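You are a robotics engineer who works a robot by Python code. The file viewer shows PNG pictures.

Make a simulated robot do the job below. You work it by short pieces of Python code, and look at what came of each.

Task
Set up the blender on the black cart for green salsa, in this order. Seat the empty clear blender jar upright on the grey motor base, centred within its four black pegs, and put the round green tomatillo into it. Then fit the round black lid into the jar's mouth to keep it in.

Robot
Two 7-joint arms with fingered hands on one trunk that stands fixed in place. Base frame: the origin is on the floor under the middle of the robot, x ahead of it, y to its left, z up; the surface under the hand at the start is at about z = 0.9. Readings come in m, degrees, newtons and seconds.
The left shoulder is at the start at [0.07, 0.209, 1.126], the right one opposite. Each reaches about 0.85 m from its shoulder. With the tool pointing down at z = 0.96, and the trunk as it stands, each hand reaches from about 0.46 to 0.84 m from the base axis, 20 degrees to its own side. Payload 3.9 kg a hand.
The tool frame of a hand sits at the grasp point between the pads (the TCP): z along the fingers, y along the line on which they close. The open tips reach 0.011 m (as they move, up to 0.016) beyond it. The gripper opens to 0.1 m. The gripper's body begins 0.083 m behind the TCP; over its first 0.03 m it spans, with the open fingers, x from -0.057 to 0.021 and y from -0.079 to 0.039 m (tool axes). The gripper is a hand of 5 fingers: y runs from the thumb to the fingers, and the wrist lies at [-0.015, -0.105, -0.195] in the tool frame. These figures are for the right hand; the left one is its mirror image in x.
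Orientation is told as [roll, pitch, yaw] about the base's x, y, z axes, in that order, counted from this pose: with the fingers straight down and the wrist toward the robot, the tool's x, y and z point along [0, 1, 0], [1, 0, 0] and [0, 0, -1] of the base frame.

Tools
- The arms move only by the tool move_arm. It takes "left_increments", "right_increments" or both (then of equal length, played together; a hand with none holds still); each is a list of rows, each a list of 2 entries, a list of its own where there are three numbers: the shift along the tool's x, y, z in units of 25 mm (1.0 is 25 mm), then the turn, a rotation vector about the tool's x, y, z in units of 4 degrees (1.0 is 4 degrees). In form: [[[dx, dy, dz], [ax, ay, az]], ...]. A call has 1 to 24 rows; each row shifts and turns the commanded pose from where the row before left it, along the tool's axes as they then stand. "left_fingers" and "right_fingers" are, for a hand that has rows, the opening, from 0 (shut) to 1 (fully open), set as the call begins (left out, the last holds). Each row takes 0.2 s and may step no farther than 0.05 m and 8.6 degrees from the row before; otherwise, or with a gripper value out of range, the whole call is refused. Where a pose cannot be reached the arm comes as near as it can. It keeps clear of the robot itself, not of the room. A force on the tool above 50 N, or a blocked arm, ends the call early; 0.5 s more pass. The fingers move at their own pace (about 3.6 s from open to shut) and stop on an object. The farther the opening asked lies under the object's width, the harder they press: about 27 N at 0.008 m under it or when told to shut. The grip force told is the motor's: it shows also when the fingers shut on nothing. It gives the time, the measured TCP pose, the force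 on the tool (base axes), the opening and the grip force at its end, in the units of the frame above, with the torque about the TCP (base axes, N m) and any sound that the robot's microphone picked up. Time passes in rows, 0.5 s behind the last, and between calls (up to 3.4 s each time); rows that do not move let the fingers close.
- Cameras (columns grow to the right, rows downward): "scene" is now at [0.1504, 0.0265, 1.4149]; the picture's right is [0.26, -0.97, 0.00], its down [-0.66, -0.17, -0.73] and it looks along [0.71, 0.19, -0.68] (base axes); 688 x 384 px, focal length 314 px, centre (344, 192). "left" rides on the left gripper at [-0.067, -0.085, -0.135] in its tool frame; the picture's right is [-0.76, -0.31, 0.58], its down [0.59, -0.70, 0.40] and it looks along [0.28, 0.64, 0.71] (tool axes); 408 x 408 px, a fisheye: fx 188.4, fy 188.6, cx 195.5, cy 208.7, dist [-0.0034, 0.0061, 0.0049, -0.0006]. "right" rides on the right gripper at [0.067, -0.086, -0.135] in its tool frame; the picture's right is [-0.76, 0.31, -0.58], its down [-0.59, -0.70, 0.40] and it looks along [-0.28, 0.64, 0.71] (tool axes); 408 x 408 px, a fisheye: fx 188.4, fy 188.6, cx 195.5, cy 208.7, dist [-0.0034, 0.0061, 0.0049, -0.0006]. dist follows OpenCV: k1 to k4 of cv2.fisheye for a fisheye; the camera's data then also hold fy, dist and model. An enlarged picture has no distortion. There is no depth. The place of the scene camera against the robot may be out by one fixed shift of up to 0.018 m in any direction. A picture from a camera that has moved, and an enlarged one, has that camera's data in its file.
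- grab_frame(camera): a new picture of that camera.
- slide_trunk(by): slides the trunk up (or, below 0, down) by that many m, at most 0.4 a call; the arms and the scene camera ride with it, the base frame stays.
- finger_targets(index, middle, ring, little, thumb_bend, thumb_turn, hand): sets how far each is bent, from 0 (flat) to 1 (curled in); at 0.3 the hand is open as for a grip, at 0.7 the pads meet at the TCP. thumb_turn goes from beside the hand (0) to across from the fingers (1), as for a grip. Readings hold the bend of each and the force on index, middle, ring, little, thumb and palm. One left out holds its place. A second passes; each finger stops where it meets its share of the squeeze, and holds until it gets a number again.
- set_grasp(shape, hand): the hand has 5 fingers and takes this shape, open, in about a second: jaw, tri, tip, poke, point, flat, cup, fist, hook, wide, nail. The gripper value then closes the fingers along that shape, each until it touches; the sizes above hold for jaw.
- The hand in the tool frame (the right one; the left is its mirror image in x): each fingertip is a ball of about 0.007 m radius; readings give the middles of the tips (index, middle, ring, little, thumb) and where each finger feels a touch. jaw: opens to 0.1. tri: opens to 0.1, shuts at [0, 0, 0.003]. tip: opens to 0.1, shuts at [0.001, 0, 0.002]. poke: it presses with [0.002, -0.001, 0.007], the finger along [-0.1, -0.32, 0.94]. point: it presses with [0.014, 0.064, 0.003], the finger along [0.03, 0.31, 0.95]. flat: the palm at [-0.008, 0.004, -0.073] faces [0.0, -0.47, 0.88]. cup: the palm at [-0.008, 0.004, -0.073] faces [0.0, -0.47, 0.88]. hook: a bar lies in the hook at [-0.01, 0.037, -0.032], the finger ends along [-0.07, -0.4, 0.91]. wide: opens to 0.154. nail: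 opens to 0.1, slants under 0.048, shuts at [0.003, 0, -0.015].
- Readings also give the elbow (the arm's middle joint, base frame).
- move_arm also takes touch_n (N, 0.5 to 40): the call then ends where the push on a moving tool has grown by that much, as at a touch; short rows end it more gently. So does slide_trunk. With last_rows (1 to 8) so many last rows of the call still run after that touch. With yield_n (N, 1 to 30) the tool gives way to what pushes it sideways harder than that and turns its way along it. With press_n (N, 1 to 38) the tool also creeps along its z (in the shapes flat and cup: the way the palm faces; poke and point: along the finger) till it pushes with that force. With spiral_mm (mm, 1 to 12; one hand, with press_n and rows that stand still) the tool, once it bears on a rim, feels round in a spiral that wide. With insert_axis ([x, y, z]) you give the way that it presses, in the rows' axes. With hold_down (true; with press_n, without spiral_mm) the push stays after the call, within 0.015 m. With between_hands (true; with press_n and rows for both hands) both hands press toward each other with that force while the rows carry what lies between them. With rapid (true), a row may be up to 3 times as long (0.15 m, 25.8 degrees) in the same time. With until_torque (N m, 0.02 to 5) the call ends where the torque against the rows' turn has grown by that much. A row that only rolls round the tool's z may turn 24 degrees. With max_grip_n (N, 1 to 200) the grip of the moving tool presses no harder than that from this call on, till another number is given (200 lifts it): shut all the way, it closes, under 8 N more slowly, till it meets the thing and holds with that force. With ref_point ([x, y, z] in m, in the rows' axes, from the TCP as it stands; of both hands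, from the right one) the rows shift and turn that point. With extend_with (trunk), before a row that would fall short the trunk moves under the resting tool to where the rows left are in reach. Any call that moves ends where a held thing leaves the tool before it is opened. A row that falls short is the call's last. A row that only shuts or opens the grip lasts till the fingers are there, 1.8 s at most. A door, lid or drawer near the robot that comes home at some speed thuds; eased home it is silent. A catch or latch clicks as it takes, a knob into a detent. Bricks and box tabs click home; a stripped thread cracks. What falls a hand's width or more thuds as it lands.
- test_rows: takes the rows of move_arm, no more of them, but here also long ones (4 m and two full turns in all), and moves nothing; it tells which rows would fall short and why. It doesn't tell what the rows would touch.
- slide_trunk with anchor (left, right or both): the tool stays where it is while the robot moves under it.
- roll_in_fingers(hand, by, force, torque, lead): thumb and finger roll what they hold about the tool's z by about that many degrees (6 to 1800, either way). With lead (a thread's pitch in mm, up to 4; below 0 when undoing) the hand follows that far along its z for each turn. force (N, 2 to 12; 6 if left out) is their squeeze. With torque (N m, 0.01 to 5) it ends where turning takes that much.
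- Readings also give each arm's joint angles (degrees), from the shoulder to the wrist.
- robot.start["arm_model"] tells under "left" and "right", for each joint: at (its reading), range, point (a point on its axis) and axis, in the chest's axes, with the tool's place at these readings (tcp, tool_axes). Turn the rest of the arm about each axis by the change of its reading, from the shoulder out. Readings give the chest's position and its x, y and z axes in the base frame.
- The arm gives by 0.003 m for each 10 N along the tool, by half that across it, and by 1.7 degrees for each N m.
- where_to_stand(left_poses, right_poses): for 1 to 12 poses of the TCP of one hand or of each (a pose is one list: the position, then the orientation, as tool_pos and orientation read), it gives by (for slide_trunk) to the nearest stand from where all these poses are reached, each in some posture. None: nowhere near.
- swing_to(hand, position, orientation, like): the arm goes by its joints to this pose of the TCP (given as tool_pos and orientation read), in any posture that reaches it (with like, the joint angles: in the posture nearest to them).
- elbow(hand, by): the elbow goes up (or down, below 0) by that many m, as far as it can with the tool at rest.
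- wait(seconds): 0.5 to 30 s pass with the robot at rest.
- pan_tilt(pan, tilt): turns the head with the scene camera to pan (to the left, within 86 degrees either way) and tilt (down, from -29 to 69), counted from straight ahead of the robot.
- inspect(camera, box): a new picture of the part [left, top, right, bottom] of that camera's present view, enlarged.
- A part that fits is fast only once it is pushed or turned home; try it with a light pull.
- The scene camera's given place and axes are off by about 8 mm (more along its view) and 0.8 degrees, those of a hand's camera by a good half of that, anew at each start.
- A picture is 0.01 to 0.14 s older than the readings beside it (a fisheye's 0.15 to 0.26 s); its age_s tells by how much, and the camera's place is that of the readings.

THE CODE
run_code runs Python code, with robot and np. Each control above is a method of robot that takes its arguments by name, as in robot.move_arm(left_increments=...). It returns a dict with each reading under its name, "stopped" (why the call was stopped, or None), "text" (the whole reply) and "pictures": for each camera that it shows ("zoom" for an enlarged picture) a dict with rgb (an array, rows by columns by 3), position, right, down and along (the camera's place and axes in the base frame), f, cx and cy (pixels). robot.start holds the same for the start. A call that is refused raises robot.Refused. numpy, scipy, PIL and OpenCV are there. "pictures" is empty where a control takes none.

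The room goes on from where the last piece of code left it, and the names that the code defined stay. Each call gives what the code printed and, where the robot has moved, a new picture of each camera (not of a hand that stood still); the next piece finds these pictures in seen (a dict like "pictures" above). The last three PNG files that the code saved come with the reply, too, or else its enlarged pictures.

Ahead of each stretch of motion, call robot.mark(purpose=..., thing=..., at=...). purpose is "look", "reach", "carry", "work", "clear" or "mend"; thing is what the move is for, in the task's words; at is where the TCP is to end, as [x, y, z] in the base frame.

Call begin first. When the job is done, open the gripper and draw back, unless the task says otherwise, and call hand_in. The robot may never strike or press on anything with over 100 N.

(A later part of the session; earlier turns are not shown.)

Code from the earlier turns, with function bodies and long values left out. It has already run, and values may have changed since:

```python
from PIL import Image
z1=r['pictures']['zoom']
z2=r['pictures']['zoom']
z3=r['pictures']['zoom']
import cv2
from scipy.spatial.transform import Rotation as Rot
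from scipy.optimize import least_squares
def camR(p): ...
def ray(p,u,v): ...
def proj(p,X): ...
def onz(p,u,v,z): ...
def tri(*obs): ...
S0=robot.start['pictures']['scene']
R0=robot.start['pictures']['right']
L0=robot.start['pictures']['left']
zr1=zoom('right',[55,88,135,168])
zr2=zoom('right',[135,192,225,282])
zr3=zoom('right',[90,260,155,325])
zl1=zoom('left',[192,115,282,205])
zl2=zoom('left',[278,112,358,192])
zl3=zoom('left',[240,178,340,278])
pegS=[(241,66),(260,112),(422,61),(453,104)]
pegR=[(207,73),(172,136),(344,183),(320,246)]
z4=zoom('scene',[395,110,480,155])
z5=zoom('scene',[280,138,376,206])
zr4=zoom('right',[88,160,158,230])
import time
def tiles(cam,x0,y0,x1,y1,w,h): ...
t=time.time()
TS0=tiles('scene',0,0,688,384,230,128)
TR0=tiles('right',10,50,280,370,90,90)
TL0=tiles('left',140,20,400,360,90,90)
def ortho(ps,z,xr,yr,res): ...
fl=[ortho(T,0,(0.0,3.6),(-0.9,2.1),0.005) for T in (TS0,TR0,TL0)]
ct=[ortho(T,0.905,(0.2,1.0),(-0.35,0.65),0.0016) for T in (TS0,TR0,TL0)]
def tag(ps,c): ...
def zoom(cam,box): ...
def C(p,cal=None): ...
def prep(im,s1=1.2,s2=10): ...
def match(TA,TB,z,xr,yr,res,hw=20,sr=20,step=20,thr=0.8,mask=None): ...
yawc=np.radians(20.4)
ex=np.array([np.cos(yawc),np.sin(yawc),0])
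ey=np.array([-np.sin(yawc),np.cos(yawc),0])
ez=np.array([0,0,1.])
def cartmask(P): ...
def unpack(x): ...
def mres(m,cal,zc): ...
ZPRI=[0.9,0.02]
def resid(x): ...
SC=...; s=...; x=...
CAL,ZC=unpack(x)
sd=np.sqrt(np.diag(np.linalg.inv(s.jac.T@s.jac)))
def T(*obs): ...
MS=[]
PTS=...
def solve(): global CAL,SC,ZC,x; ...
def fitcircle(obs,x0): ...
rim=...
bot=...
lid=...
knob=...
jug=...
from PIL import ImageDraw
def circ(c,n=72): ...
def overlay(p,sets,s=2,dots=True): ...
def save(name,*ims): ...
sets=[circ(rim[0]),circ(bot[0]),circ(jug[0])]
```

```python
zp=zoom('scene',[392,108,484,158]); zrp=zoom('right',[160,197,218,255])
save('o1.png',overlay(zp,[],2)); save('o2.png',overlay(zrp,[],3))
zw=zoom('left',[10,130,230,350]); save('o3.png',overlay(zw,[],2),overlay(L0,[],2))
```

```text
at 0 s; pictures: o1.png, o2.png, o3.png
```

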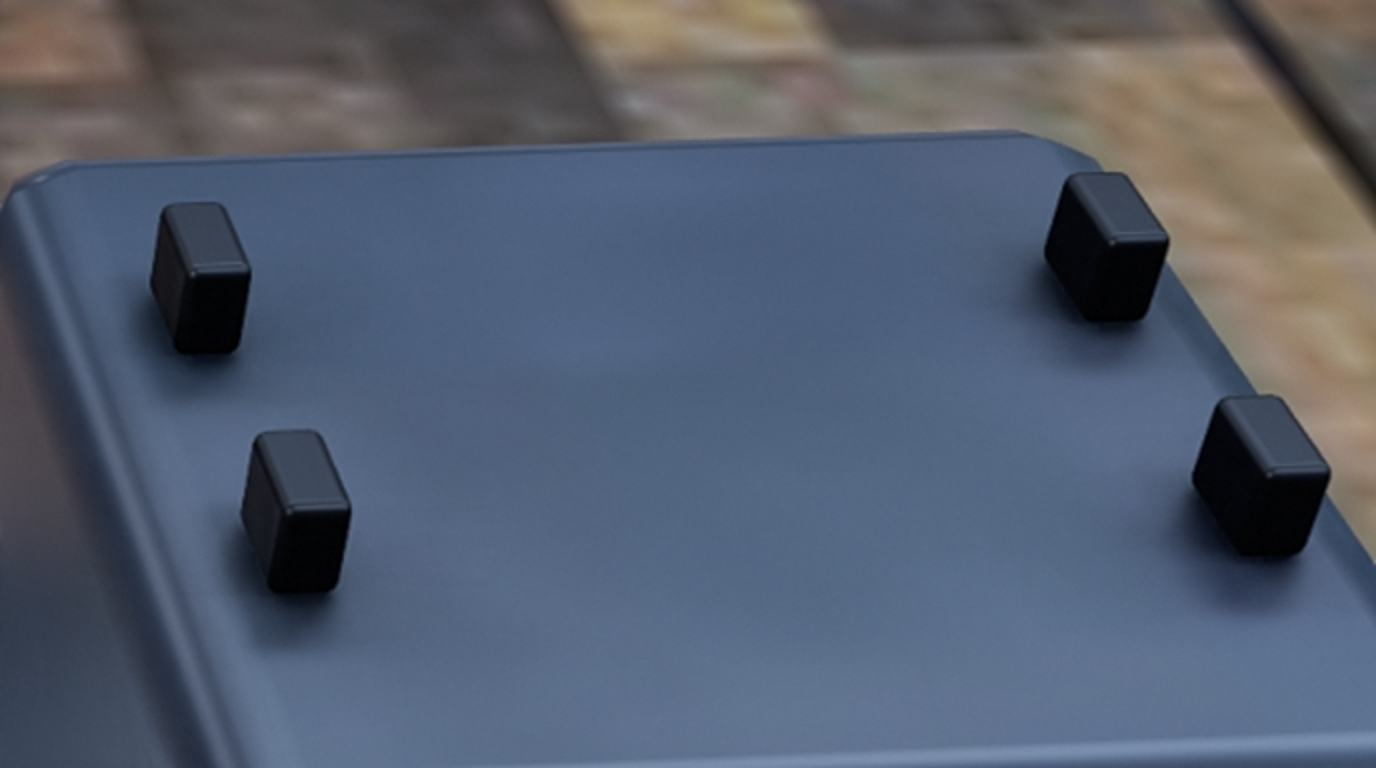

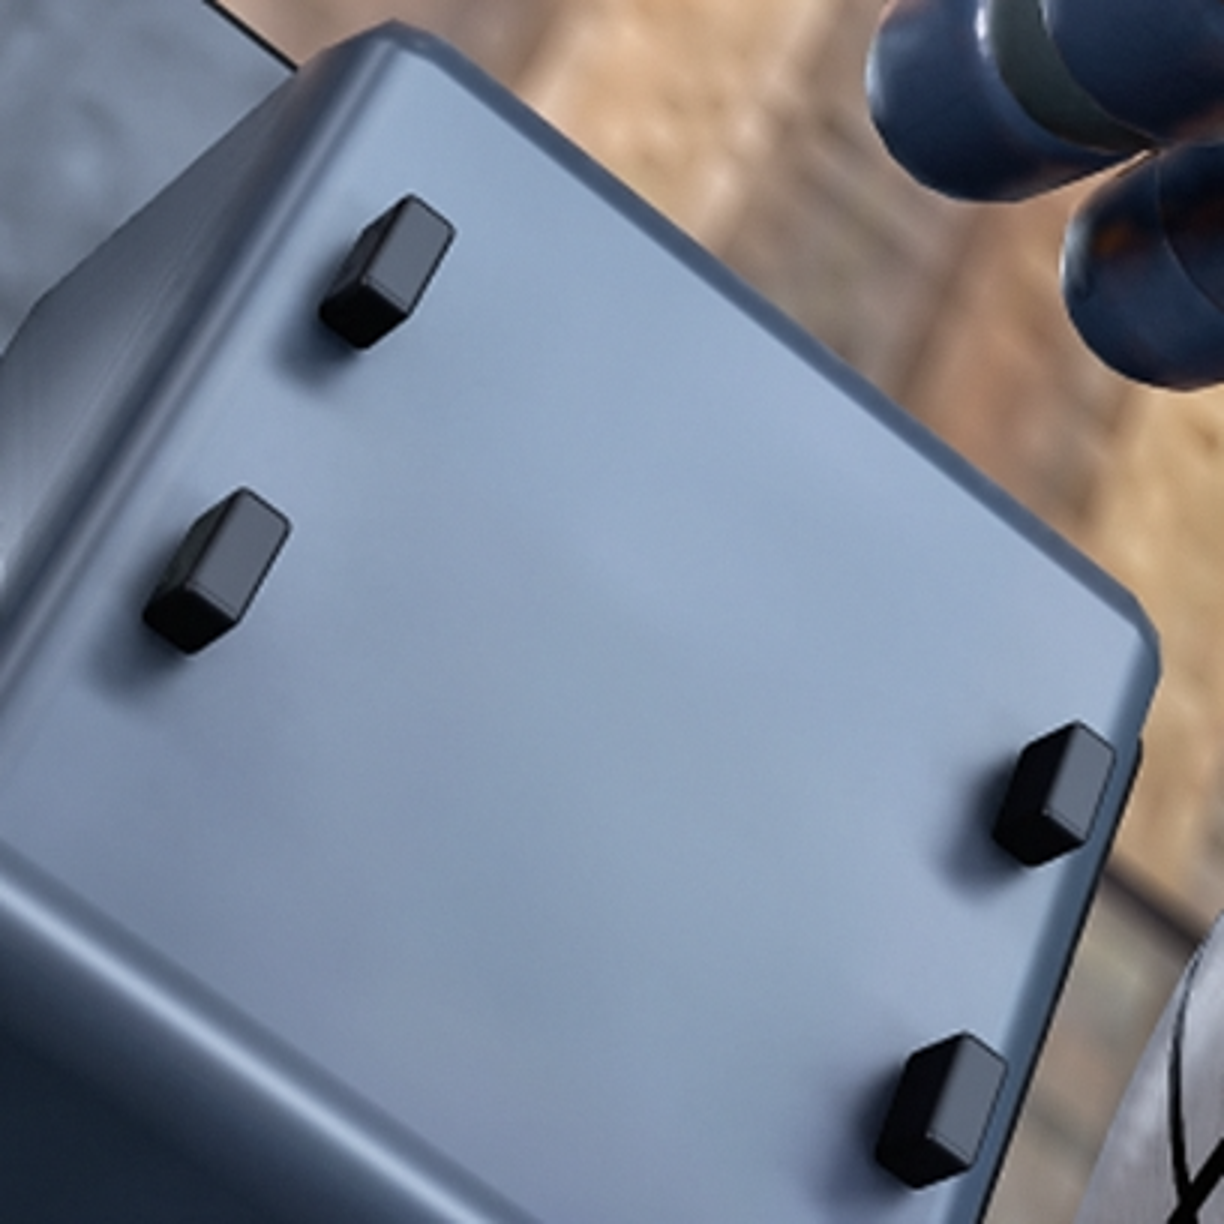

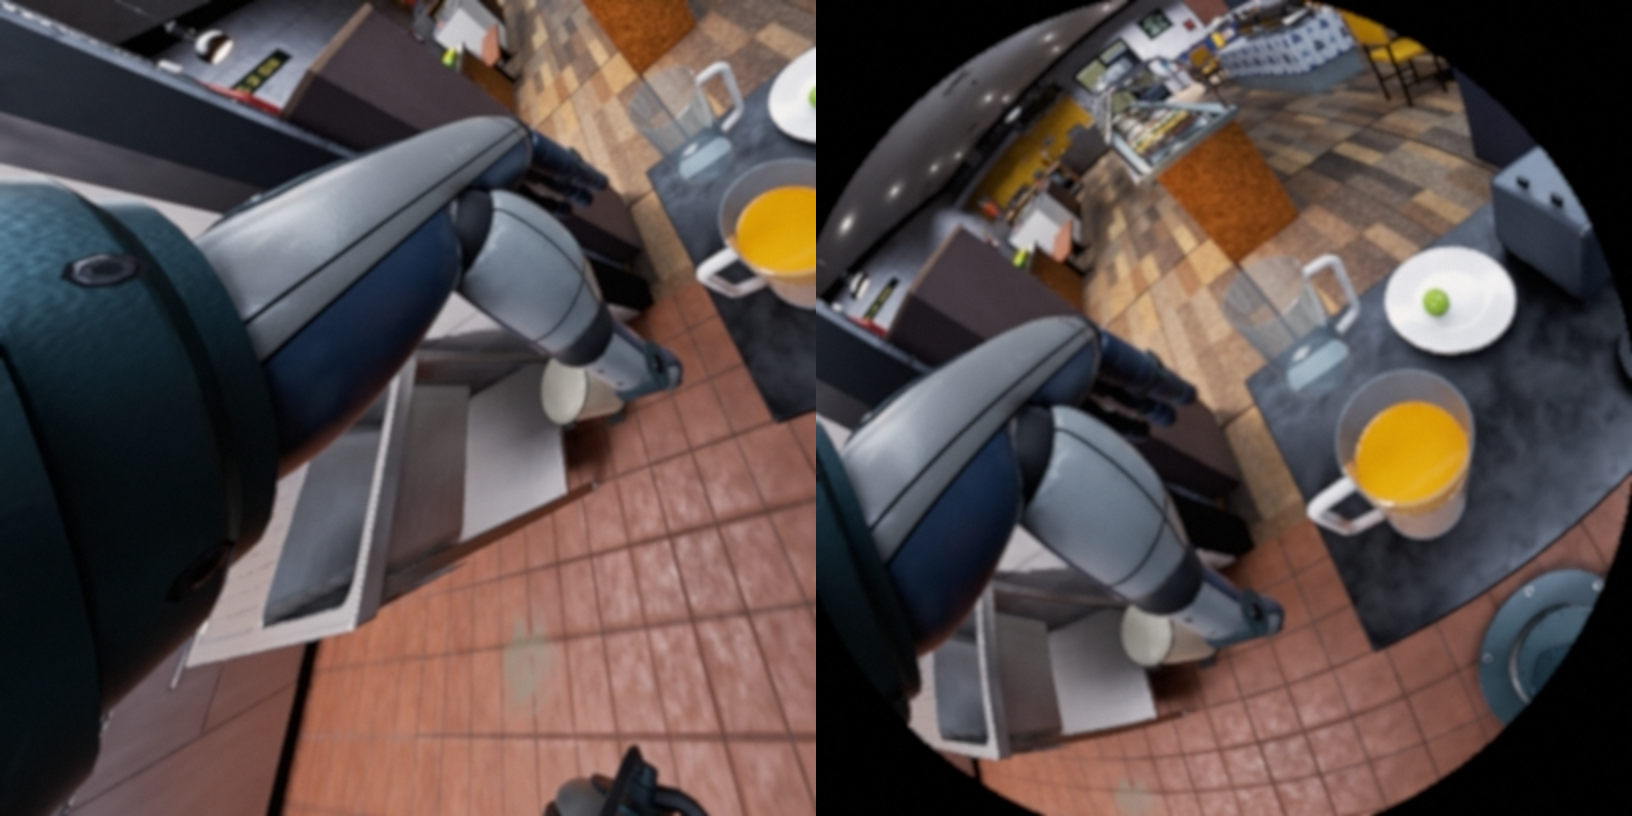

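```python
# top corners: far-left, far-right, near-right, near-left ; bottom near-left, near-right
pS={(1,1):[(161,203),(223,201),(253,272),(187,275),(176,355),(239,353)],
    (-1,1):[(254,432),(320,429),(354,509),(284,512),(270,594),(337,592)],
    (1,-1):[(1065,173),(1127,171),(1172,240),(1108,243),(1085,323),(1146,320)],
    (-1,-1):[(1215,396),(1279,394),(1334,472),(1266,474),(1239,557),(1304,554)]}
pR={(1,1):[(410,192),(457,232),(411,317),(364,277),(318,317),(363,353)],
    (-1,1):[(243,485),(294,523),(240,622),(188,583),(140,620),(191,657)],
    (1,-1):[(1076,718),(1118,752),(1086,844),(1042,811),(991,836),(1033,870)],
    (-1,-1):[(965,1029),(1010,1063),(972,1170),(926,1134),(873,1160),(918,1192)]}
cs=[(1,1,0),(1,-1,0),(-1,-1,0),(-1,1,0),(-1,1,1),(-1,-1,1)]
def pegpts(q,k):
    cx,cy,zt,yaw,a,b,ha,hb,h=q;e1=np.array([np.cos(yaw),np.sin(yaw),0]);e2=np.array([-np.sin(yaw),np.cos(yaw),0])
    return np.array([np.array([cx,cy,zt])+e1*(k[0]*a+i*ha)+e2*(k[1]*b+j*hb)-ez*h*l for i,j,l in cs])
def fitpegs():
    def f(q):
        r=[]
        for k in pS:
            r.append((proj(C(zp),pegpts(q,k))-np.array(pS[k])/2).ravel()); r.append((proj(C(zrp),pegpts(q,k))-np.array(pR[k])/3).ravel())
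        return np.concatenate(r)
    s=least_squares(f,[0.75,-0.03,1.056,0.3,0.03,0.067,0.01,0.005,0.016]);return s.x,np.abs(s.fun).max()
PEG,e=fitpegs();print(PEG,np.degrees(PEG[3]),e,'inner r',np.hypot(PEG[4]-PEG[6],PEG[5]-PEG[7]))
print('tom',T((z5,279.5,175.5),(zl2,121.5,242.5),(zr4,200,167)), 'dia',104/z5['f']*((np.array([0.71,0.234,0.92])-S0['position'])@S0['along']))
plate=fitcircle([(z5,[(96,205),(130,120),(230,56),(345,37),(470,58),(560,125),(589,190),(550,272),(460,330),(340,348),(210,325),(125,265)]),(zr4,[(59,170),(80,110),(130,76),(200,65),(280,85),(350,140),(377,220),(350,295),(260,336),(170,315),(90,250)])],[0.72,0.2,0.92,0.1]);print('plate',plate)
AM=robot.start['arm_model']
def fk(h,q,chest=np.array([0,0.001,1.1272])):
    m=AM[h];R=np.eye(3);t=np.zeros(3);pts=[];axs=[]
    for i in range(7):
        p=np.array(m['point'][i]);a=np.array(m['axis'][i]);a=a/np.linalg.norm(a)
        pts.append(R@p+t+chest);axs.append(R@a)
        Ri=Rot.from_rotvec(a*np.radians(q[i]-m['at'][i])).as_matrix()
        t=t+R@(p-Ri@p);R=R@Ri
    return R@np.array(m['tcp'])+t+chest,R@np.array(m['tool_axes']).T,np.array(pts),np.array(axs)
RD=np.array([[0,1,0],[1,0,0],[0,0,-1.]]).T
def o2R(o): return Rot.from_euler('xyz',o,degrees=True).as_matrix()@RD
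def R2o(R): return Rot.from_matrix(R@RD.T).as_euler('xyz',degrees=True)
def ik(h,P,R,q0,chest=np.array([0,0.001,1.1272]),n=60):
    q=np.array(q0,float);rg=np.array(AM[h]['range'])
    for it in range(n):
        p,Rc,pts,axs=fk(h,q,chest)
        e=np.r_[P-p,0.3*Rot.from_matrix(R@Rc.T).as_rotvec()]
        if np.linalg.norm(e)<2e-4:break
        J=np.vstack([np.cross(axs,p-pts).T,0.3*axs.T])
        dq=np.degrees(J.T@np.linalg.solve(J@J.T+1e-4*np.eye(6),e));dq*=min(1,12/np.abs(dq).max())
        q=np.clip(q+dq,rg[:,0],rg[:,1])
    return q,np.linalg.norm(e),pts
for h in ('left','right'):
    p,R,pts,axs=fk(h,AM[h]['at']);print(h,p,R2o(R));print((pts-p)@R);print(axs@R)
    print(np.linalg.norm(pts[3]-pts[1]),np.linalg.norm(pts[5]-pts[3]))
    for e in (2,10,20,30,40,50):
        q=np.array(AM[h]['at']);q[3]=e;pts=fk(h,q)[2];print(e,np.linalg.norm(pts[5]-pts[1]).round(3),end='; ')
```

```text
[ 0.7517 -0.0343  1.0535  0.3272  0.0299  0.0678  0.0095  0.0046  0.0136] 18.747630092123224 1.3220139424049933 inner r 0.06636607998046189
tom (array([0.7096, 0.2345, 0.922 ]), [0.0004, 0.0004, 0.0006]) dia 0.04529392946750903
plate (array([0.7216, 0.2091, 0.9171, 0.1069]), np.float64(0.0023568083531605305))
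left [0.3771 0.4265 1.2742] [-0.0138  0.0059 20.4964]
[[-0.1603 -0.3878  0.1471]
 [-0.0955 -0.3635  0.1471]
 [-0.0165 -0.3308  0.1342]
 [ 0.1583 -0.2411  0.0797]
 [ 0.1291 -0.1883 -0.0145]
 [ 0.015  -0.1052 -0.1949]
 [ 0.015  -0.0721 -0.151 ]]
[[-0.9367 -0.3501  0.0003]
 [ 0.3406 -0.9113 -0.2316]
 [-0.9135 -0.3789  0.148 ]
 [-0.2501  0.8097  0.5309]
 [ 0.4983 -0.3626  0.7876]
 [ 0.7482 -0.6492 -0.1371]
 [ 0.0001 -0.6018 -0.7986]]
0.28971789727250197 0.3381944411133928
2 0.626; 10 0.628; 20 0.626; 30 0.619; 40 0.608; 50 0.592; right [0.4994 0.0008 1.3516] [ 0.035  -0.0685 20.432 ]
[[ 0.0192 -0.4513  0.2239]
 [-0.0457 -0.4755  0.2238]
 [-0.0751 -0.4552  0.1451]
 [-0.1265 -0.3836 -0.0387]
 [-0.102  -0.2972 -0.1053]
 [-0.0149 -0.1052 -0.1949]
 [-0.0149 -0.0721 -0.151 ]]
[[-0.9371 -0.3491 -0.001 ]
 [-0.3275  0.8781  0.349 ]
 [-0.3403  0.235  -0.9105]
 [ 0.7411 -0.529  -0.4135]
 [ 0.3799  0.8382 -0.3914]
 [-0.5429  0.8398 -0.0065]
 [ 0.      0.6018  0.7986]]
0.2896632182380082 0.3381735649041776
2 0.626; 10 0.628; 20 0.626; 30 0.619; 40 0.608; 50 0.592;
at 0 s; pictures: none, as the robot has not moved
```

```python
TH=tiles('right',140,150,340,340,110,110)
def planeview(ps,O,e1,e2,r1,r2,res,grid=0.01):
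    a=np.arange(r1[0],r1[1],res);b=np.arange(r2[0],r2[1],res);A,B=np.meshgrid(a,b)
    P=O+A.ravel()[:,None]*e1+B.ravel()[:,None]*e2
    out=np.zeros(A.shape+(3,),np.uint8);best=np.full(A.shape,-1.0)
    for p in ps:
        p=C(p);uv=proj(p,P);h,w=p['rgb'].shape[:2]
        u=uv[:,0].reshape(A.shape).astype(np.float32);v=uv[:,1].reshape(A.shape).astype(np.float32)
        m=np.minimum(np.minimum(u,w-u),np.minimum(v,h-v));m[(((P-p['position'])@p['along'])<0).reshape(A.shape)]=-5
        im=cv2.remap(p['rgb'],u-.5,v-.5,cv2.INTER_CUBIC);k=(m>best)&(m>1);out[k]=im[k];best[k]=m[k]
    im=Image.fromarray(out);d=ImageDraw.Draw(im)
    if grid:
        for g in np.arange(np.ceil(r1[0]/grid),r1[1]/grid):
            d.text(((g*grid-r1[0])/res-8,0),'%d'%round(g*grid*1000),fill='yellow')
            for k in np.arange(np.ceil(r2[0]/grid),r2[1]/grid):
                u,v=(g*grid-r1[0])/res,(k*grid-r2[0])/res;d.ellipse([u-1,v-1,u+1,v+1],fill='red' if g==0 or k==0 else 'yellow')
        for k in np.arange(np.ceil(r2[0]/grid),r2[1]/grid): d.text((0,(k*grid-r2[0])/res-5),'%d'%round(k*grid*1000),fill='yellow')
    return np.array(im)
Rr=o2R(robot.start['right_orientation']);Pr=np.array(robot.start['right_tool_pos'])
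v=planeview(TH,Pr+Rr[:,0]*0.003,Rr[:,1],Rr[:,2],(-0.1,0.1),(-0.14,0.04),0.00025)
zh=zoom('right',[150,160,320,330])
tips=Pr+np.array(robot.start['right_fingertips'])@Rr.T
save('o1.png',v,overlay(zh,[tips],2))
zs=zoom('scene',[0,0,120,130]);Rl=o2R(robot.start['left_orientation']);Pl=np.array(robot.start['left_tool_pos'])
save('o2.png',overlay(zs,[Pl+np.array(robot.start['left_fingertips'])@Rl.T],2))
JAR=np.array([0.6885,0.455,0.9])
hd=np.array([0.7255,0.3585,0.9])-JAR;hd/=np.linalg.norm(hd);print(np.degrees(np.arctan2(hd[1],hd[0])))
zhs=zoom('scene',[205,92,305,160]);zhl=zoom('left',[232,120,282,172]);zhr=zoom('right',[82,114,126,158])
save('o3.png',*[planeview([p],JAR,hd,-ez,(0.03,0.14),(-0.21,-0.01),0.00025) for p in (zhs,zhl,zhr)])
```

```text
-69.02219278712634
at 0 s; pictures: o1.png, o2.png, o3.png
```

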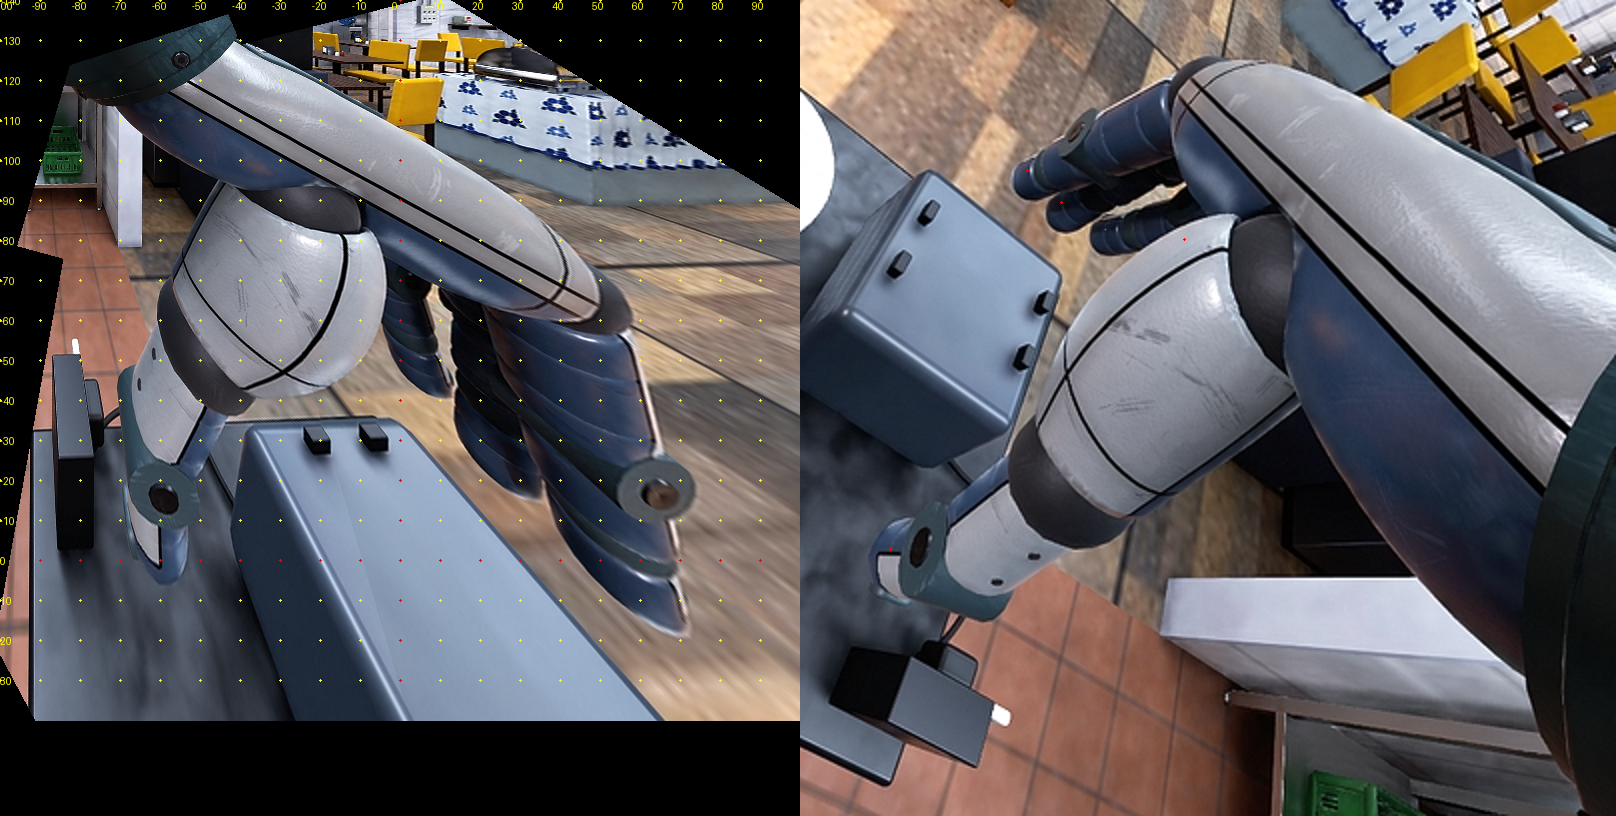

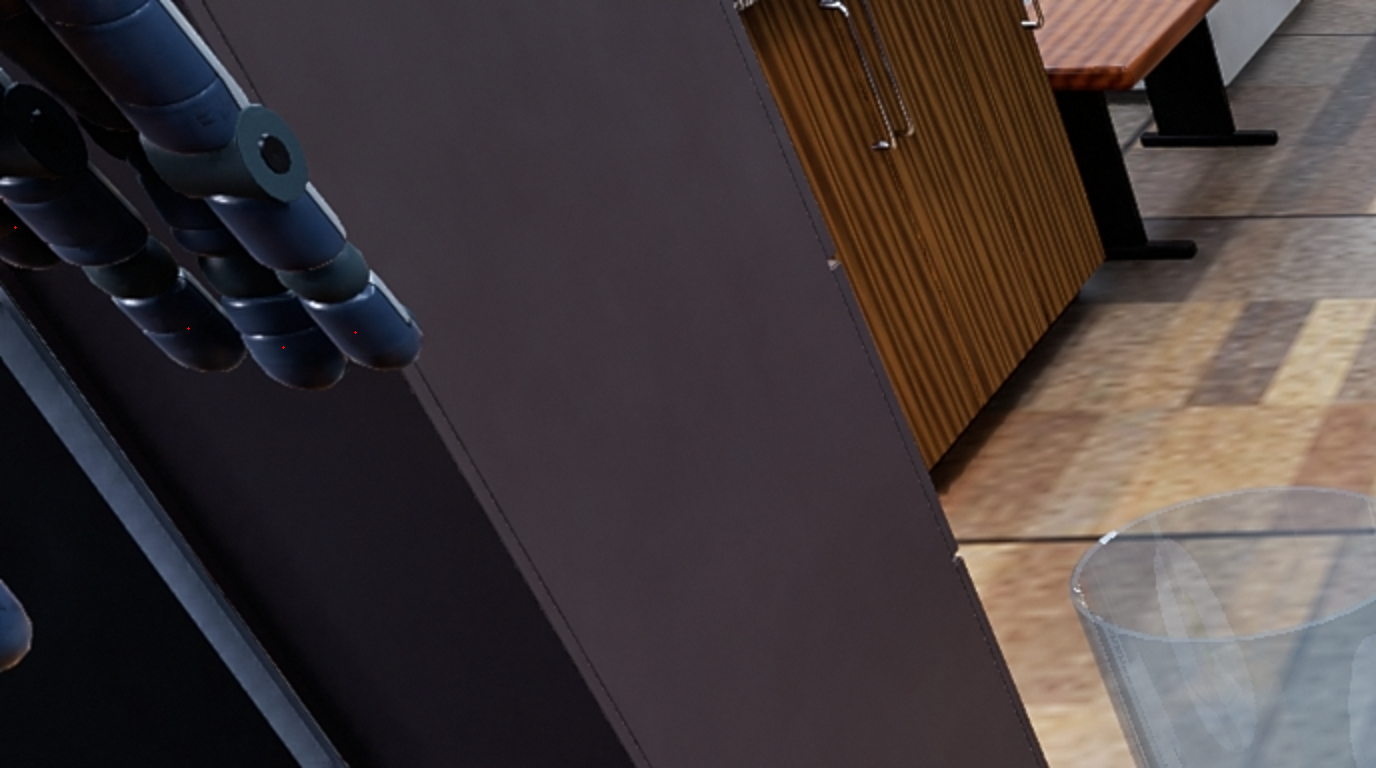

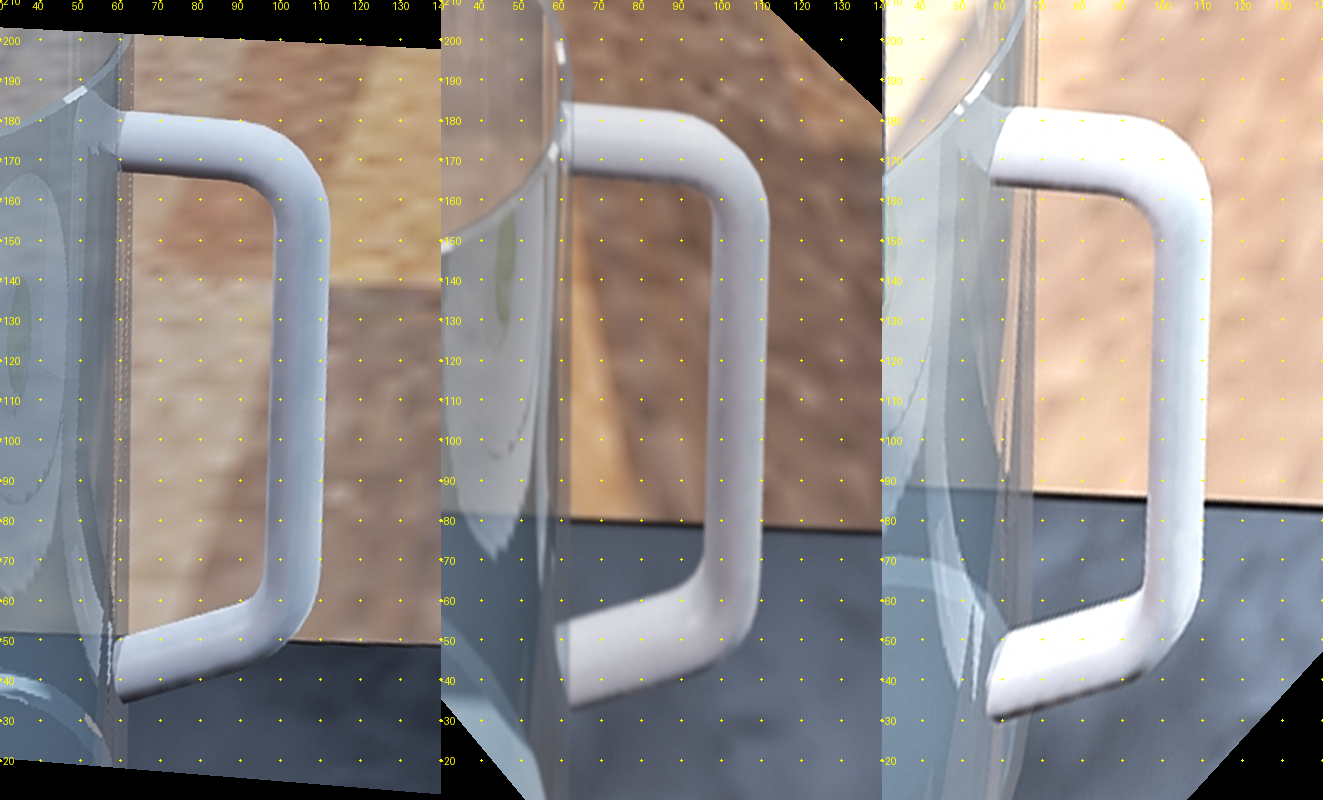

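```python
from scipy.interpolate import PchipInterpolator,CubicSpline
from scipy.spatial.transform import RotationSpline,Slerp
ST=dict(robot.start)
def pose(h): return np.array(ST[h+'_tool_pos'],float),o2R(ST[h+'_orientation'])
def bez(cp,s):
    cp=[np.array(c,float) for c in cp]
    while len(cp)>1: cp=[a*(1-s)+b*s for a,b in zip(cp[:-1],cp[1:])]
    return cp[0]
def ease(n,a=0.3):
    t=(np.arange(n)+.5)/n;v=np.minimum(1,np.minimum(t,1-t)/a);v=np.sin(v*np.pi/2)**1.5
    return np.cumsum(v)/v.sum()
def path(start,ctrl,Rend,n,rs=(0,1),a=0.3):
    P0,R0_=start;rv=Rot.from_matrix(R0_.T@Rend).as_rotvec();out=[]
    for s in ease(n,a):
        k=np.clip((s-rs[0])/(rs[1]-rs[0]),0,1)
        out.append((bez([P0]+list(ctrl),s),R0_@Rot.from_rotvec(rv*k).as_matrix()))
    return out
def rows(start,ps):
    P,R=start;out=[]
    for Q,S in ps:
        out.append([(R.T@(Q-P)/0.025).round(5).tolist(),(np.degrees(Rot.from_matrix(R.T@S).as_rotvec())/4).round(5).tolist()]);P,R=Q,S
    return out
def sim(h,ps,q0,chest,show=3):
    q=np.array(q0,float)
    for i,(P,R) in enumerate(ps):
        q,e,pts=ik(h,P,R,q,chest)
        if i%show==show-1 or i==len(ps)-1: print(i,P.round(3),q.round(0),'err',round(e,4),'elb',pts[3].round(3),'wr',pts[5].round(3))
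    return q
SEAT=np.array([PEG[0],PEG[1],PEG[2]-PEG[8]])
ch=np.array([0,0.001,1.197]);up=ez*0.07
Rg=o2R([-60,0,25]);G=JAR+ez*0.17
s0=(pose('left')[0]+up,pose('left')[1])
p1=path(s0,[G-Rg[:,2]*0.2,G-Rg[:,2]*0.11],Rg,14);q=sim('left',p1,ST['left_joint angles'],ch)
p2=path(p1[-1],[G],Rg,6);q=sim('left',p2,q,ch)
p3=path(p2[-1],[G+ez*0.25,SEAT+ez*0.27,SEAT+ez*0.17],Rg,18);q=sim('left',p3,q,ch)
r=robot.test_rows(left_increments=rows(s0,p1+p2));print({k:v for k,v in r.items()})
for o in ([0,0,15],[0,-15,15],[25,-8,-20],[-30,-8,45]):
    print(o,robot.where_to_stand(right_poses=[[0.7517,-0.0343,1.29]+o])['text'])
v=planeview([zs],Pl-Rl[:,0]*0.0055,Rl[:,1],Rl[:,2],(-0.1,0.1),(-0.08,0.04),0.00025);save('o1.png',v)
```

```text
2 [0.429 0.465 1.305] [156.  86.  74.  96.  39. 130. 163.] err 0.0001 elb [0.098 0.495 1.24 ] wr [0.316 0.463 1.496]
5 [0.536 0.534 1.225] [139.  84.  70.  74.  72.  91. 172.] err 0.0087 elb [0.116 0.493 1.235] wr [0.401 0.58  1.395]
8 [0.609 0.561 1.164] [119.  74.  69.  50. 110.  72. 166.] err 0.0001 elb [0.167 0.479 1.239] wr [0.455 0.647 1.299]
11 [0.645 0.547 1.129] [102.  69.  75.  41. 136.  67. 159.] err 0.0 elb [0.197 0.469 1.216] wr [0.477 0.659 1.222]
13 [0.648 0.541 1.125] [100.  70.  76.  42. 140.  65. 159.] err 0.0 elb [0.196 0.47  1.211] wr [0.478 0.657 1.21 ]
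2 [0.668 0.498 1.098] [ 97.  71.  76.  52. 143.  54. 164.] err 0.0 elb [0.192 0.472 1.204] wr [0.498 0.613 1.182]
5 [0.688 0.455 1.07 ] [ 94.  69.  76.  57. 147.  44. 167.] err 0.0001 elb [0.199 0.469 1.198] wr [0.519 0.57  1.154]
2 [0.689 0.449 1.116] [108.  69.  64.  60. 146.  45. 172.] err 0.0016 elb [0.196 0.469 1.224] wr [0.519 0.564 1.201]
5 [0.7   0.366 1.22 ] [144.  54.  22.  70. 164.  37. 172.] err 0.0631 elb [0.196 0.436 1.326] wr [0.531 0.482 1.305]
8 [0.72  0.21  1.271] [149.  34.  19.  76. 164.  26. 172.] err 0.1997 elb [0.22  0.363 1.391] wr [0.556 0.337 1.363]
11 [0.74  0.055 1.268] [145.  13.  20.  71. 164.  20. 172.] err 0.3158 elb [0.257 0.263 1.412] wr [0.585 0.19  1.374]
14 [ 0.751 -0.028  1.228] [139.   1.  20.  65. 164.  16. 172.] err 0.3765 elb [0.281 0.204 1.396] wr [0.601 0.108 1.343]
17 [ 0.752 -0.034  1.21 ] [137.   1.  20.  66. 164.  12. 172.] err 0.383 elb [0.286 0.203 1.39 ] wr [0.602 0.101 1.323]
{'stopped': None, 'text': 'every row is in reach\nleft fingertips at the last pose, as now bent (base frame): [[0.74, 0.476, 1.004], [0.739, 0.481, 0.988], [0.735, 0.493, 0.975], [0.721, 0.514, 0.973], [0.637, 0.428, 0.998]]', 'every row is in reach': '', 'left fingertips at the last pose, as now bent (base frame)': [[0.74, 0.476, 1.004], [0.739, 0.481, 0.988], [0.735, 0.493, 0.975], [0.721, 0.514, 0.973], [0.637, 0.428, 0.998]], 'pictures': {}}
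[0, 0, 15] by: None
[0, -15, 15] by: None
[25, -8, -20] by: None
[-30, -8, 45] by: None
at 0 s; pictures: scene, o1.png
```

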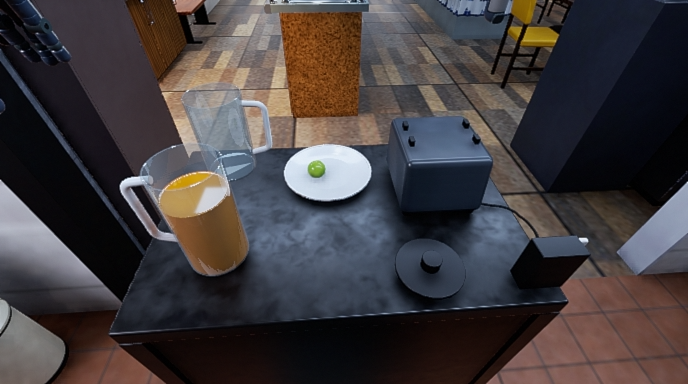

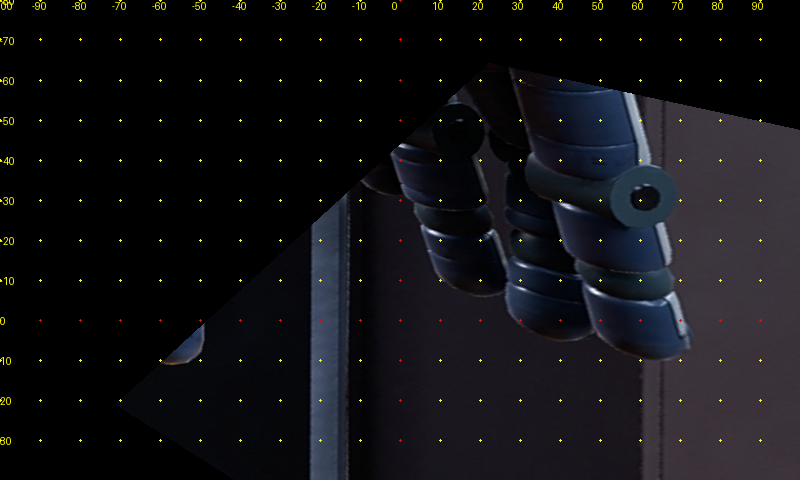

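```python
def sub1(k,p,q):
    p=p-k*(k@p);q=q-k*(k@q);return np.arctan2(k@np.cross(p,q),p@q)
def three(a1,a2,a3,R):
    # R = R(a1,t1)R(a2,t2)R(a3,t3)
    v=R@a3;c=a1@a2
    al=(c*(a2@a3)-a1@v)/(c*c-1);be=(c*(a1@v)-a2@a3)/(c*c-1);n=np.cross(a1,a2)
    g2=(1-al*al-be*be-2*al*be*c)/(n@n)
    if g2<0:return []
    out=[]
    for g in (np.sqrt(g2),-np.sqrt(g2)):
        z=al*a1+be*a2+g*n;t2=sub1(a2,a3,z);t1=sub1(a1,z,v)
        R3=(Rot.from_rotvec(a1*t1)*Rot.from_rotvec(a2*t2)).as_matrix().T@R
        t3=sub1(a3,a2,R3@a2);out.append(np.degrees([t1,t2,t3]))
    return out
ELB={}
for h in AM:
    m=AM[h];pt=np.array(m['point']);ax=np.array(m['axis']);ax/=np.linalg.norm(ax,axis=1)[:,None]
    es=np.linspace(11,144,400);ws=pt[3]+Rot.from_rotvec(np.outer(np.radians(es-m['at'][3]),ax[3])).apply(pt[5]-pt[3])-pt[1]
    ELB[h]=(pt,ax,es,np.linalg.norm(ws,axis=1))
wrap=lambda a:(np.array(a)+180)%360-180
def aik(h,P,R,sw,chest=ch):
    # sw: 0 elbow down, 90 elbow outward
    m=AM[h];pt,ax,es,ds=ELB[h];R0_=np.array(m['tool_axes']).T;wl=R0_.T@(pt[5]-np.array(m['tcp']))
    W=P+R@wl-chest-pt[1];d=np.linalg.norm(W)
    if d>ds[0]:return d,[]
    e=np.interp(d,ds[::-1],es[::-1]);R4=Rot.from_rotvec(ax[3]*np.radians(e-m['at'][3])).as_matrix()
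    w0=pt[3]+R4@(pt[5]-pt[3])-pt[1];e0=pt[3]-pt[1]
    u0=w0/np.linalg.norm(w0);v0=e0-u0*(u0@e0);v0/=np.linalg.norm(v0)
    u=W/d;dn=-ez+u*u[2];dn/=np.linalg.norm(dn);o=np.cross(u,dn)*(1 if h=='left' else -1)
    v=dn*np.cos(np.radians(sw))+o*np.sin(np.radians(sw))
    Rs=np.array([u,v,np.cross(u,v)]).T@np.array([u0,v0,np.cross(u0,v0)])
    out=[];rg=np.array(m['range'])
    for a in three(ax[0],ax[1],ax[2],Rs):
        for b in three(ax[4],ax[5],ax[6],(Rs@R4).T@R@R0_.T):
            q=wrap(np.r_[a,e-m['at'][3],b]+m['at'])
            if abs(q[1])<90: out.append((q,np.minimum(q-rg[:,0],rg[:,1]-q).min()))
    return d,out
def report(h,P,o,br,sws=(0,20,40,60,80,100,120)):
    s=''
    for sw in sws:
        d,so=aik(h,np.array(P,float),o2R(o),sw)
        for q,mg in so:
            if q[5]*br>0: s+=' |%d:%d,%d,%d%s'%(sw,q[4],q[5],q[6],'' if mg>3 else 'X')
    print(h,np.round(P,2),o,'d=%.3f'%d,s)
report('left',s0[0],[0,0,20],1)
for th in (0,30,45,60,75):
    for psi in (20,45,70):
        report('left',G,[-th,0,psi],1,(30,60,90,120))
    for psi in (0,25,50,75):
        report('left',SEAT+ez*0.19,[-th,0,psi],1,(0,30,60,90))
print()
for o in ([0,-20,15],[0,-25,15],[0,-30,15],[0,-40,15]):
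    report('right',[0.7517,-0.0343,1.29],o,-1,(30,60,90))
    print(robot.where_to_stand(right_poses=[[0.7517,-0.0343,1.29]+o])['text'])
for o in ([0,-10,15],[0,-15,15],[0,-20,15]):
    print(o,robot.test_rows(right_increments=rows(pose('right'),path(pose('right'),[[0.7517,-0.0343,1.29-0.07]],o2R(o),12)))['text'])
```

```text
left [0.38 0.43 1.34] [0, 0, 20] d=0.442  |60:32,145,154X |80:63,120,169X |100:86,101,174X |120:108,86,172X
left [0.69 0.46 1.07] [0, 0, 20] d=0.565  |30:-4,102,159X |60:25,90,175X |90:55,74,-171X |120:87,56,-166
left [0.69 0.46 1.07] [0, 0, 45] d=0.568  |30:-24,111,178X |60:5,103,-164 |90:36,89,-148 |120:67,71,-138
left [0.69 0.46 1.07] [0, 0, 70] d=0.592  |30:-42,121,-164X |60:-11,117,-151 |90:22,106,-136 |120:56,91,-126
left [ 0.75 -0.03  1.23] [0, 0, 0] d=0.661 
left [ 0.75 -0.03  1.23] [0, 0, 25] d=0.681 
left [ 0.75 -0.03  1.23] [0, 0, 50] d=0.717 
left [ 0.75 -0.03  1.23] [0, 0, 75] d=0.761 
left [0.69 0.46 1.07] [-30, 0, 20] d=0.576  |30:30,90,167X |60:61,74,178X |90:94,58,-178X |120:133,45,174X
left [0.69 0.46 1.07] [-30, 0, 45] d=0.529  |30:6,91,-160X |60:33,76,-142X |90:59,57,-127 |120:88,37,-120
left [0.69 0.46 1.07] [-30, 0, 70] d=0.514  |30:-20,103,-138X |60:5,94,-118 |90:31,78,-98 |120:56,58,-82
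left [ 0.75 -0.03  1.23] [-30, 0, 0] d=0.623  |0:-11,90,178X |30:17,86,-174X |60:48,80,-168 |90:80,72,-165
left [ 0.75 -0.03  1.23] [-30, 0, 25] d=0.604  |0:-38,99,-158X |30:-10,98,-147X |60:18,91,-136 |90:49,80,-126
left [ 0.75 -0.03  1.23] [-30, 0, 50] d=0.618  |0:-61,103,-133X |30:-33,105,-128X |60:-3,103,-119 |90:27,96,-111
left [ 0.75 -0.03  1.23] [-30, 0, 75] d=0.662 
left [0.69 0.46 1.07] [-45, 0, 20] d=0.584  |30:47,84,168X |60:79,69,175X |90:115,55,173X |120:155,47,160
left [0.69 0.46 1.07] [-45, 0, 45] d=0.519  |30:22,77,-152X |60:46,60,-134X |90:70,40,-120 |120:103,19,-118
left [0.69 0.46 1.07] [-45, 0, 70] d=0.485  |30:-10,87,-124X |60:9,77,-101X |90:27,62,-78 |120:43,44,-55
left [ 0.75 -0.03  1.23] [-45, 0, 0] d=0.606  |0:1,90,-175X |30:30,82,-165X |60:61,70,-157 |90:94,59,-154
left [ 0.75 -0.03  1.23] [-45, 0, 25] d=0.569  |0:-26,94,-150X |30:-1,90,-134X |60:25,79,-119 |90:52,64,-105
left [ 0.75 -0.03  1.23] [-45, 0, 50] d=0.573  |0:-56,99,-129X |30:-32,103,-117X |60:-5,99,-102 |90:23,88,-87
left [ 0.75 -0.03  1.23] [-45, 0, 75] d=0.618  |0:-80,105,-103X |30:-54,111,-100X |60:-25,112,-93 |90:5,107,-84
left [0.69 0.46 1.07] [-60, 0, 20] d=0.594  |30:64,80,167X |60:98,66,169X |90:134,56,162 |120:173,53,148X
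left [0.69 0.46 1.07] [-60, 0, 45] d=0.515  |30:39,63,-147X |60:61,43,-131X |90:86,22,-121 |120:175,5,-177X
left [0.69 0.46 1.07] [-60, 0, 70] d=0.467  |30:-2,67,-109X |60:8,59,-82X |90:15,48,-54 |120:16,37,-20
left [ 0.75 -0.03  1.23] [-60, 0, 0] d=0.592  |0:16,83,-169X |30:45,71,-157X |60:76,58,-150 |90:111,45,-151
left [ 0.75 -0.03  1.23] [-60, 0, 25] d=0.541  |0:-14,82,-140X |30:7,75,-121X |60:28,63,-102 |90:50,48,-84
left [ 0.75 -0.03  1.23] [-60, 0, 50] d=0.537  |0:-49,87,-117X |30:-30,92,-102X |60:-8,89,-84 |90:15,79,-65
left [ 0.75 -0.03  1.23] [-60, 0, 75] d=0.582  |0:-81,97,-95X |30:-60,108,-90X |60:-34,112,-80 |90:-4,107,-65
left [0.69 0.46 1.07] [-75, 0, 20] d=0.605  |30:80,77,163X |60:115,67,161X |90:151,61,153 |120:-172,62,140X
left [0.69 0.46 1.07] [-75, 0, 45] d=0.519  |30:58,48,-148X |60:84,27,-138X |90:142,9,-163 |120:-109,18,107
left [0.69 0.46 1.07] [-75, 0, 70] d=0.464  |30:1,46,-93X |60:-1,41,-59X |90:-8,39,-22 |120:-17,40,13
left [ 0.75 -0.03  1.23] [-75, 0, 0] d=0.583  |0:32,73,-163X |30:61,59,-153X |60:93,44,-149 |90:134,32,-158
left [ 0.75 -0.03  1.23] [-75, 0, 25] d=0.523  |0:-1,66,-129X |30:13,58,-107X |60:27,46,-83 |90:35,32,-56
left [ 0.75 -0.03  1.23] [-75, 0, 50] d=0.513  |0:-43,70,-101X |30:-30,77,-84X |60:-15,77,-64 |90:1,71,-43
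left [ 0.75 -0.03  1.23] [-75, 0, 75] d=0.559  |0:-82,84,-79X |30:-64,98,-74 |60:-43,106,-64 |90:-17,104,-49

right [ 0.75 -0.03  1.29] [0, -20, 15] d=0.590  |30:-124,-92,37X |60:-103,-82,43 |90:-83,-69,44
by: None
right [ 0.75 -0.03  1.29] [0, -25, 15] d=0.572  |30:-127,-89,38X |60:-108,-79,45 |90:-90,-64,48
by: None
right [ 0.75 -0.03  1.29] [0, -30, 15] d=0.556  |30:-130,-85,38X |60:-113,-74,47 |90:-98,-59,53
by: 0.0
right [ 0.75 -0.03  1.29] [0, -40, 15] d=0.528  |30:-138,-75,37X |60:-126,-65,51 |90:-116,-51,63
by: 0.0
[0, -10, 15] every row is in reach
right fingertips at the last pose, as now bent (base frame): [[0.801, -0.015, 1.229], [0.808, -0.031, 1.226], [0.812, -0.048, 1.229], [0.809, -0.064, 1.249], [0.696, -0.05, 1.207]]
[0, -15, 15] every row is in reach
right fingertips at the last pose, as now bent (base frame): [[0.8, -0.016, 1.234], [0.808, -0.031, 1.23], [0.811, -0.048, 1.234], [0.806, -0.065, 1.253], [0.697, -0.049, 1.202]]
[0, -20, 15] every row is in reach
right fingertips at the last pose, as now bent (base frame): [[0.799, -0.016, 1.238], [0.806, -0.032, 1.235], [0.809, -0.048, 1.239], [0.803, -0.066, 1.257], [0.699, -0.049, 1.197]]
at 0 s; pictures: scene
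```

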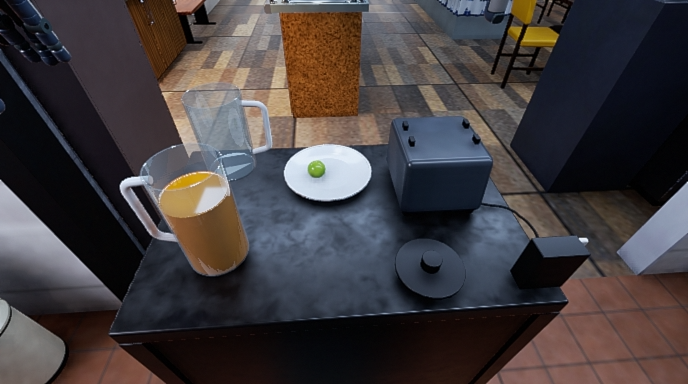

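```python
def report(h,P,o,br,sws=(30,60,90,120)):
    s=''
    for sw in sws:
        d,so=aik(h,np.array(P,float),o2R(o),sw)
        for q,mg in so:
            if q[5]*br>0: s+='\n     %d: %s %s'%(sw,q.round(0),'' if mg>3 else 'X')
    print(h,np.round(P,2),o,'d=%.3f'%d,s)
TOM=np.array([0.7096,0.2345,0.923])
report('left',s0[0],[0,0,20],1,(50,60,70))
for o in ([-60,0,25],[-60,0,40]): report('left',G,o,-1)
for o in ([-60,0,25],[-60,0,40]): report('left',SEAT+ez*0.19,o,-1)
for o in ([0,0,0],[0,-10,10]): report('left',TOM,o,-1)
for o in ([0,-15,-20],[0,-10,-20],[-20,-5,10]): report('left',SEAT+ez*0.16,o,-1)
LID=np.array([0.5015,-0.0518,0.919])
report('right',pose('right')[0]+up,[0,0,20],-1,(80,100,120,140))
for o in ([0,-12,15],[0,-12,30]): report('right',LID+ez*0.015,o,-1)
```

```text
left [0.38 0.43 1.34] [0, 0, 20] d=0.442 
     50: [130.  81. 111. 102.   6. 168. 134.] X
     60: [-178.   80.   54.  102.   32.  146.  154.] X
     70: [-154.   74.   25.  102.   49.  132.  164.] X
left [0.69 0.46 1.07] [-60, 0, 25] d=0.577 
     30: [  43.   46. -178.   57.  -77.  -75.   39.] X
     60: [ 49.  61. 151.  57. -54. -59.  32.] X
     90: [ 80.  70.  98.  57. -22. -47.  17.] 
     120: [116.  64.  38.  57.  20. -43.  -5.] 
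left [0.69 0.46 1.07] [-60, 0, 40] d=0.529 
     30: [  30.   43. -171.   76.  -99.  -65.   59.] X
     60: [ 32.  63. 166.  76. -84. -45.  59.] X
     90: [ 74.  77. 103.  76. -60. -26.  49.] 
     120: [134.  67.  23.  76.  11. -15.  -5.] 
left [ 0.75 -0.03  1.23] [-60, 0, 25] d=0.541 
     30: [  68.    5.  150.   72. -130.  -76.  101.] X
     60: [  81.   19.  124.   72. -117.  -64.  112.] 
     90: [ 101.   25.   93.   72. -105.  -48.  120.] 
     120: [121.  21.  62.  72. -92. -30. 125.] 
left [ 0.75 -0.03  1.23] [-60, 0, 40] d=0.532 
     30: [  67.    1.  148.   75. -147.  -85.  121.] X
     60: [  81.   15.  124.   75. -130.  -78.  136.] 
     90: [ 100.   21.   95.   75. -117.  -66.  147.] 
     120: [ 121.   18.   65.   75. -106.  -50.  155.] 
left [0.71 0.23 0.92] [0, 0, 0] d=0.542 
     30: [  46.   21.  159.   72. -130.  -88.   38.] X
     60: [  58.   37.  129.   72. -114.  -76.   48.] 
     90: [  81.   43.   91.   72. -100.  -60.   54.] 
     120: [104.  37.  52.  72. -85. -42.  55.] 
left [0.71 0.23 0.92] [0, -10, 10] d=0.512 
     30: [  38.   22.  159.   82. -146.  -81.   51.] X
     60: [  52.   39.  130.   82. -132.  -74.   67.] 
     90: [  78.   46.   91.   82. -122.  -62.   80.] 
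     120: [ 105.   39.   50.   82. -115.  -46.   92.] 
left [ 0.75 -0.03  1.2 ] [0, -15, -20] d=0.595 
     30: [  83.   -5.  150.   48. -128.  -87.   35.] X
     60: [  92.    4.  123.   48. -107.  -78.   41.] 
     90: [104.   8.  95.  48. -86. -66.  43.] 
     120: [117.   6.  66.  48. -62. -53.  38.] 
left [ 0.75 -0.03  1.2 ] [0, -10, -20] d=0.613 
     30: [  90.   -9.  151.   36. -126.  -88.   33.] X
     60: [  96.   -1.  124.   36. -102.  -81.   37.] 
     90: [106.   2.  95.  36. -78. -71.  37.] 
     120: [116.   0.  67.  36. -52. -61.  32.] 
left [ 0.75 -0.03  1.2 ] [-20, -5, 10] d=0.604 
     30: [  86.   -7.  151.   42. -130.  -94.   72.] X
     60: [  94.    1.  124.   42. -106.  -87.   77.] 
     90: [105.   5.  95.  42. -84. -76.  78.] 
     120: [117.   3.  67.  42. -60. -64.  74.] 
right [0.5  0.   1.42] [0, 0, 20] d=0.560 
     80: [ 124.   14.  119.   65.  -45. -135.   84.] 
     100: [ 135.   18.   99.   65.  -38. -119.   74.] 
     120: [ 148.   18.   79.   65.  -28. -106.   63.] 
     140: [159.  14.  60.  65. -14. -95.  52.] 
right [ 0.5  -0.05  0.93] [0, -12, 15] d=0.329 
     30: [  14.   25.  148.  128. -142.  -95.   57.] X
     60: [  38.   46.  124.  128. -135.  -87.   79.] 
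     90: [  81.   53.   81.  128. -132.  -74.   99.] 
     120: [ 118.   39.   44.  128. -134.  -59.  120.] 
right [ 0.5  -0.05  0.93] [0, -12, 30] d=0.336 
     30: [  12.   26.  155.  127. -129.  -88.   36.] X
     60: [  33.   49.  132.  127. -127.  -73.   54.] 
     90: [  80.   58.   83.  127. -130.  -55.   74.] 
     120: [ 120.   44.   41.  127. -142.  -40.  102.]
at 0 s; pictures: none, as the robot has not moved
```

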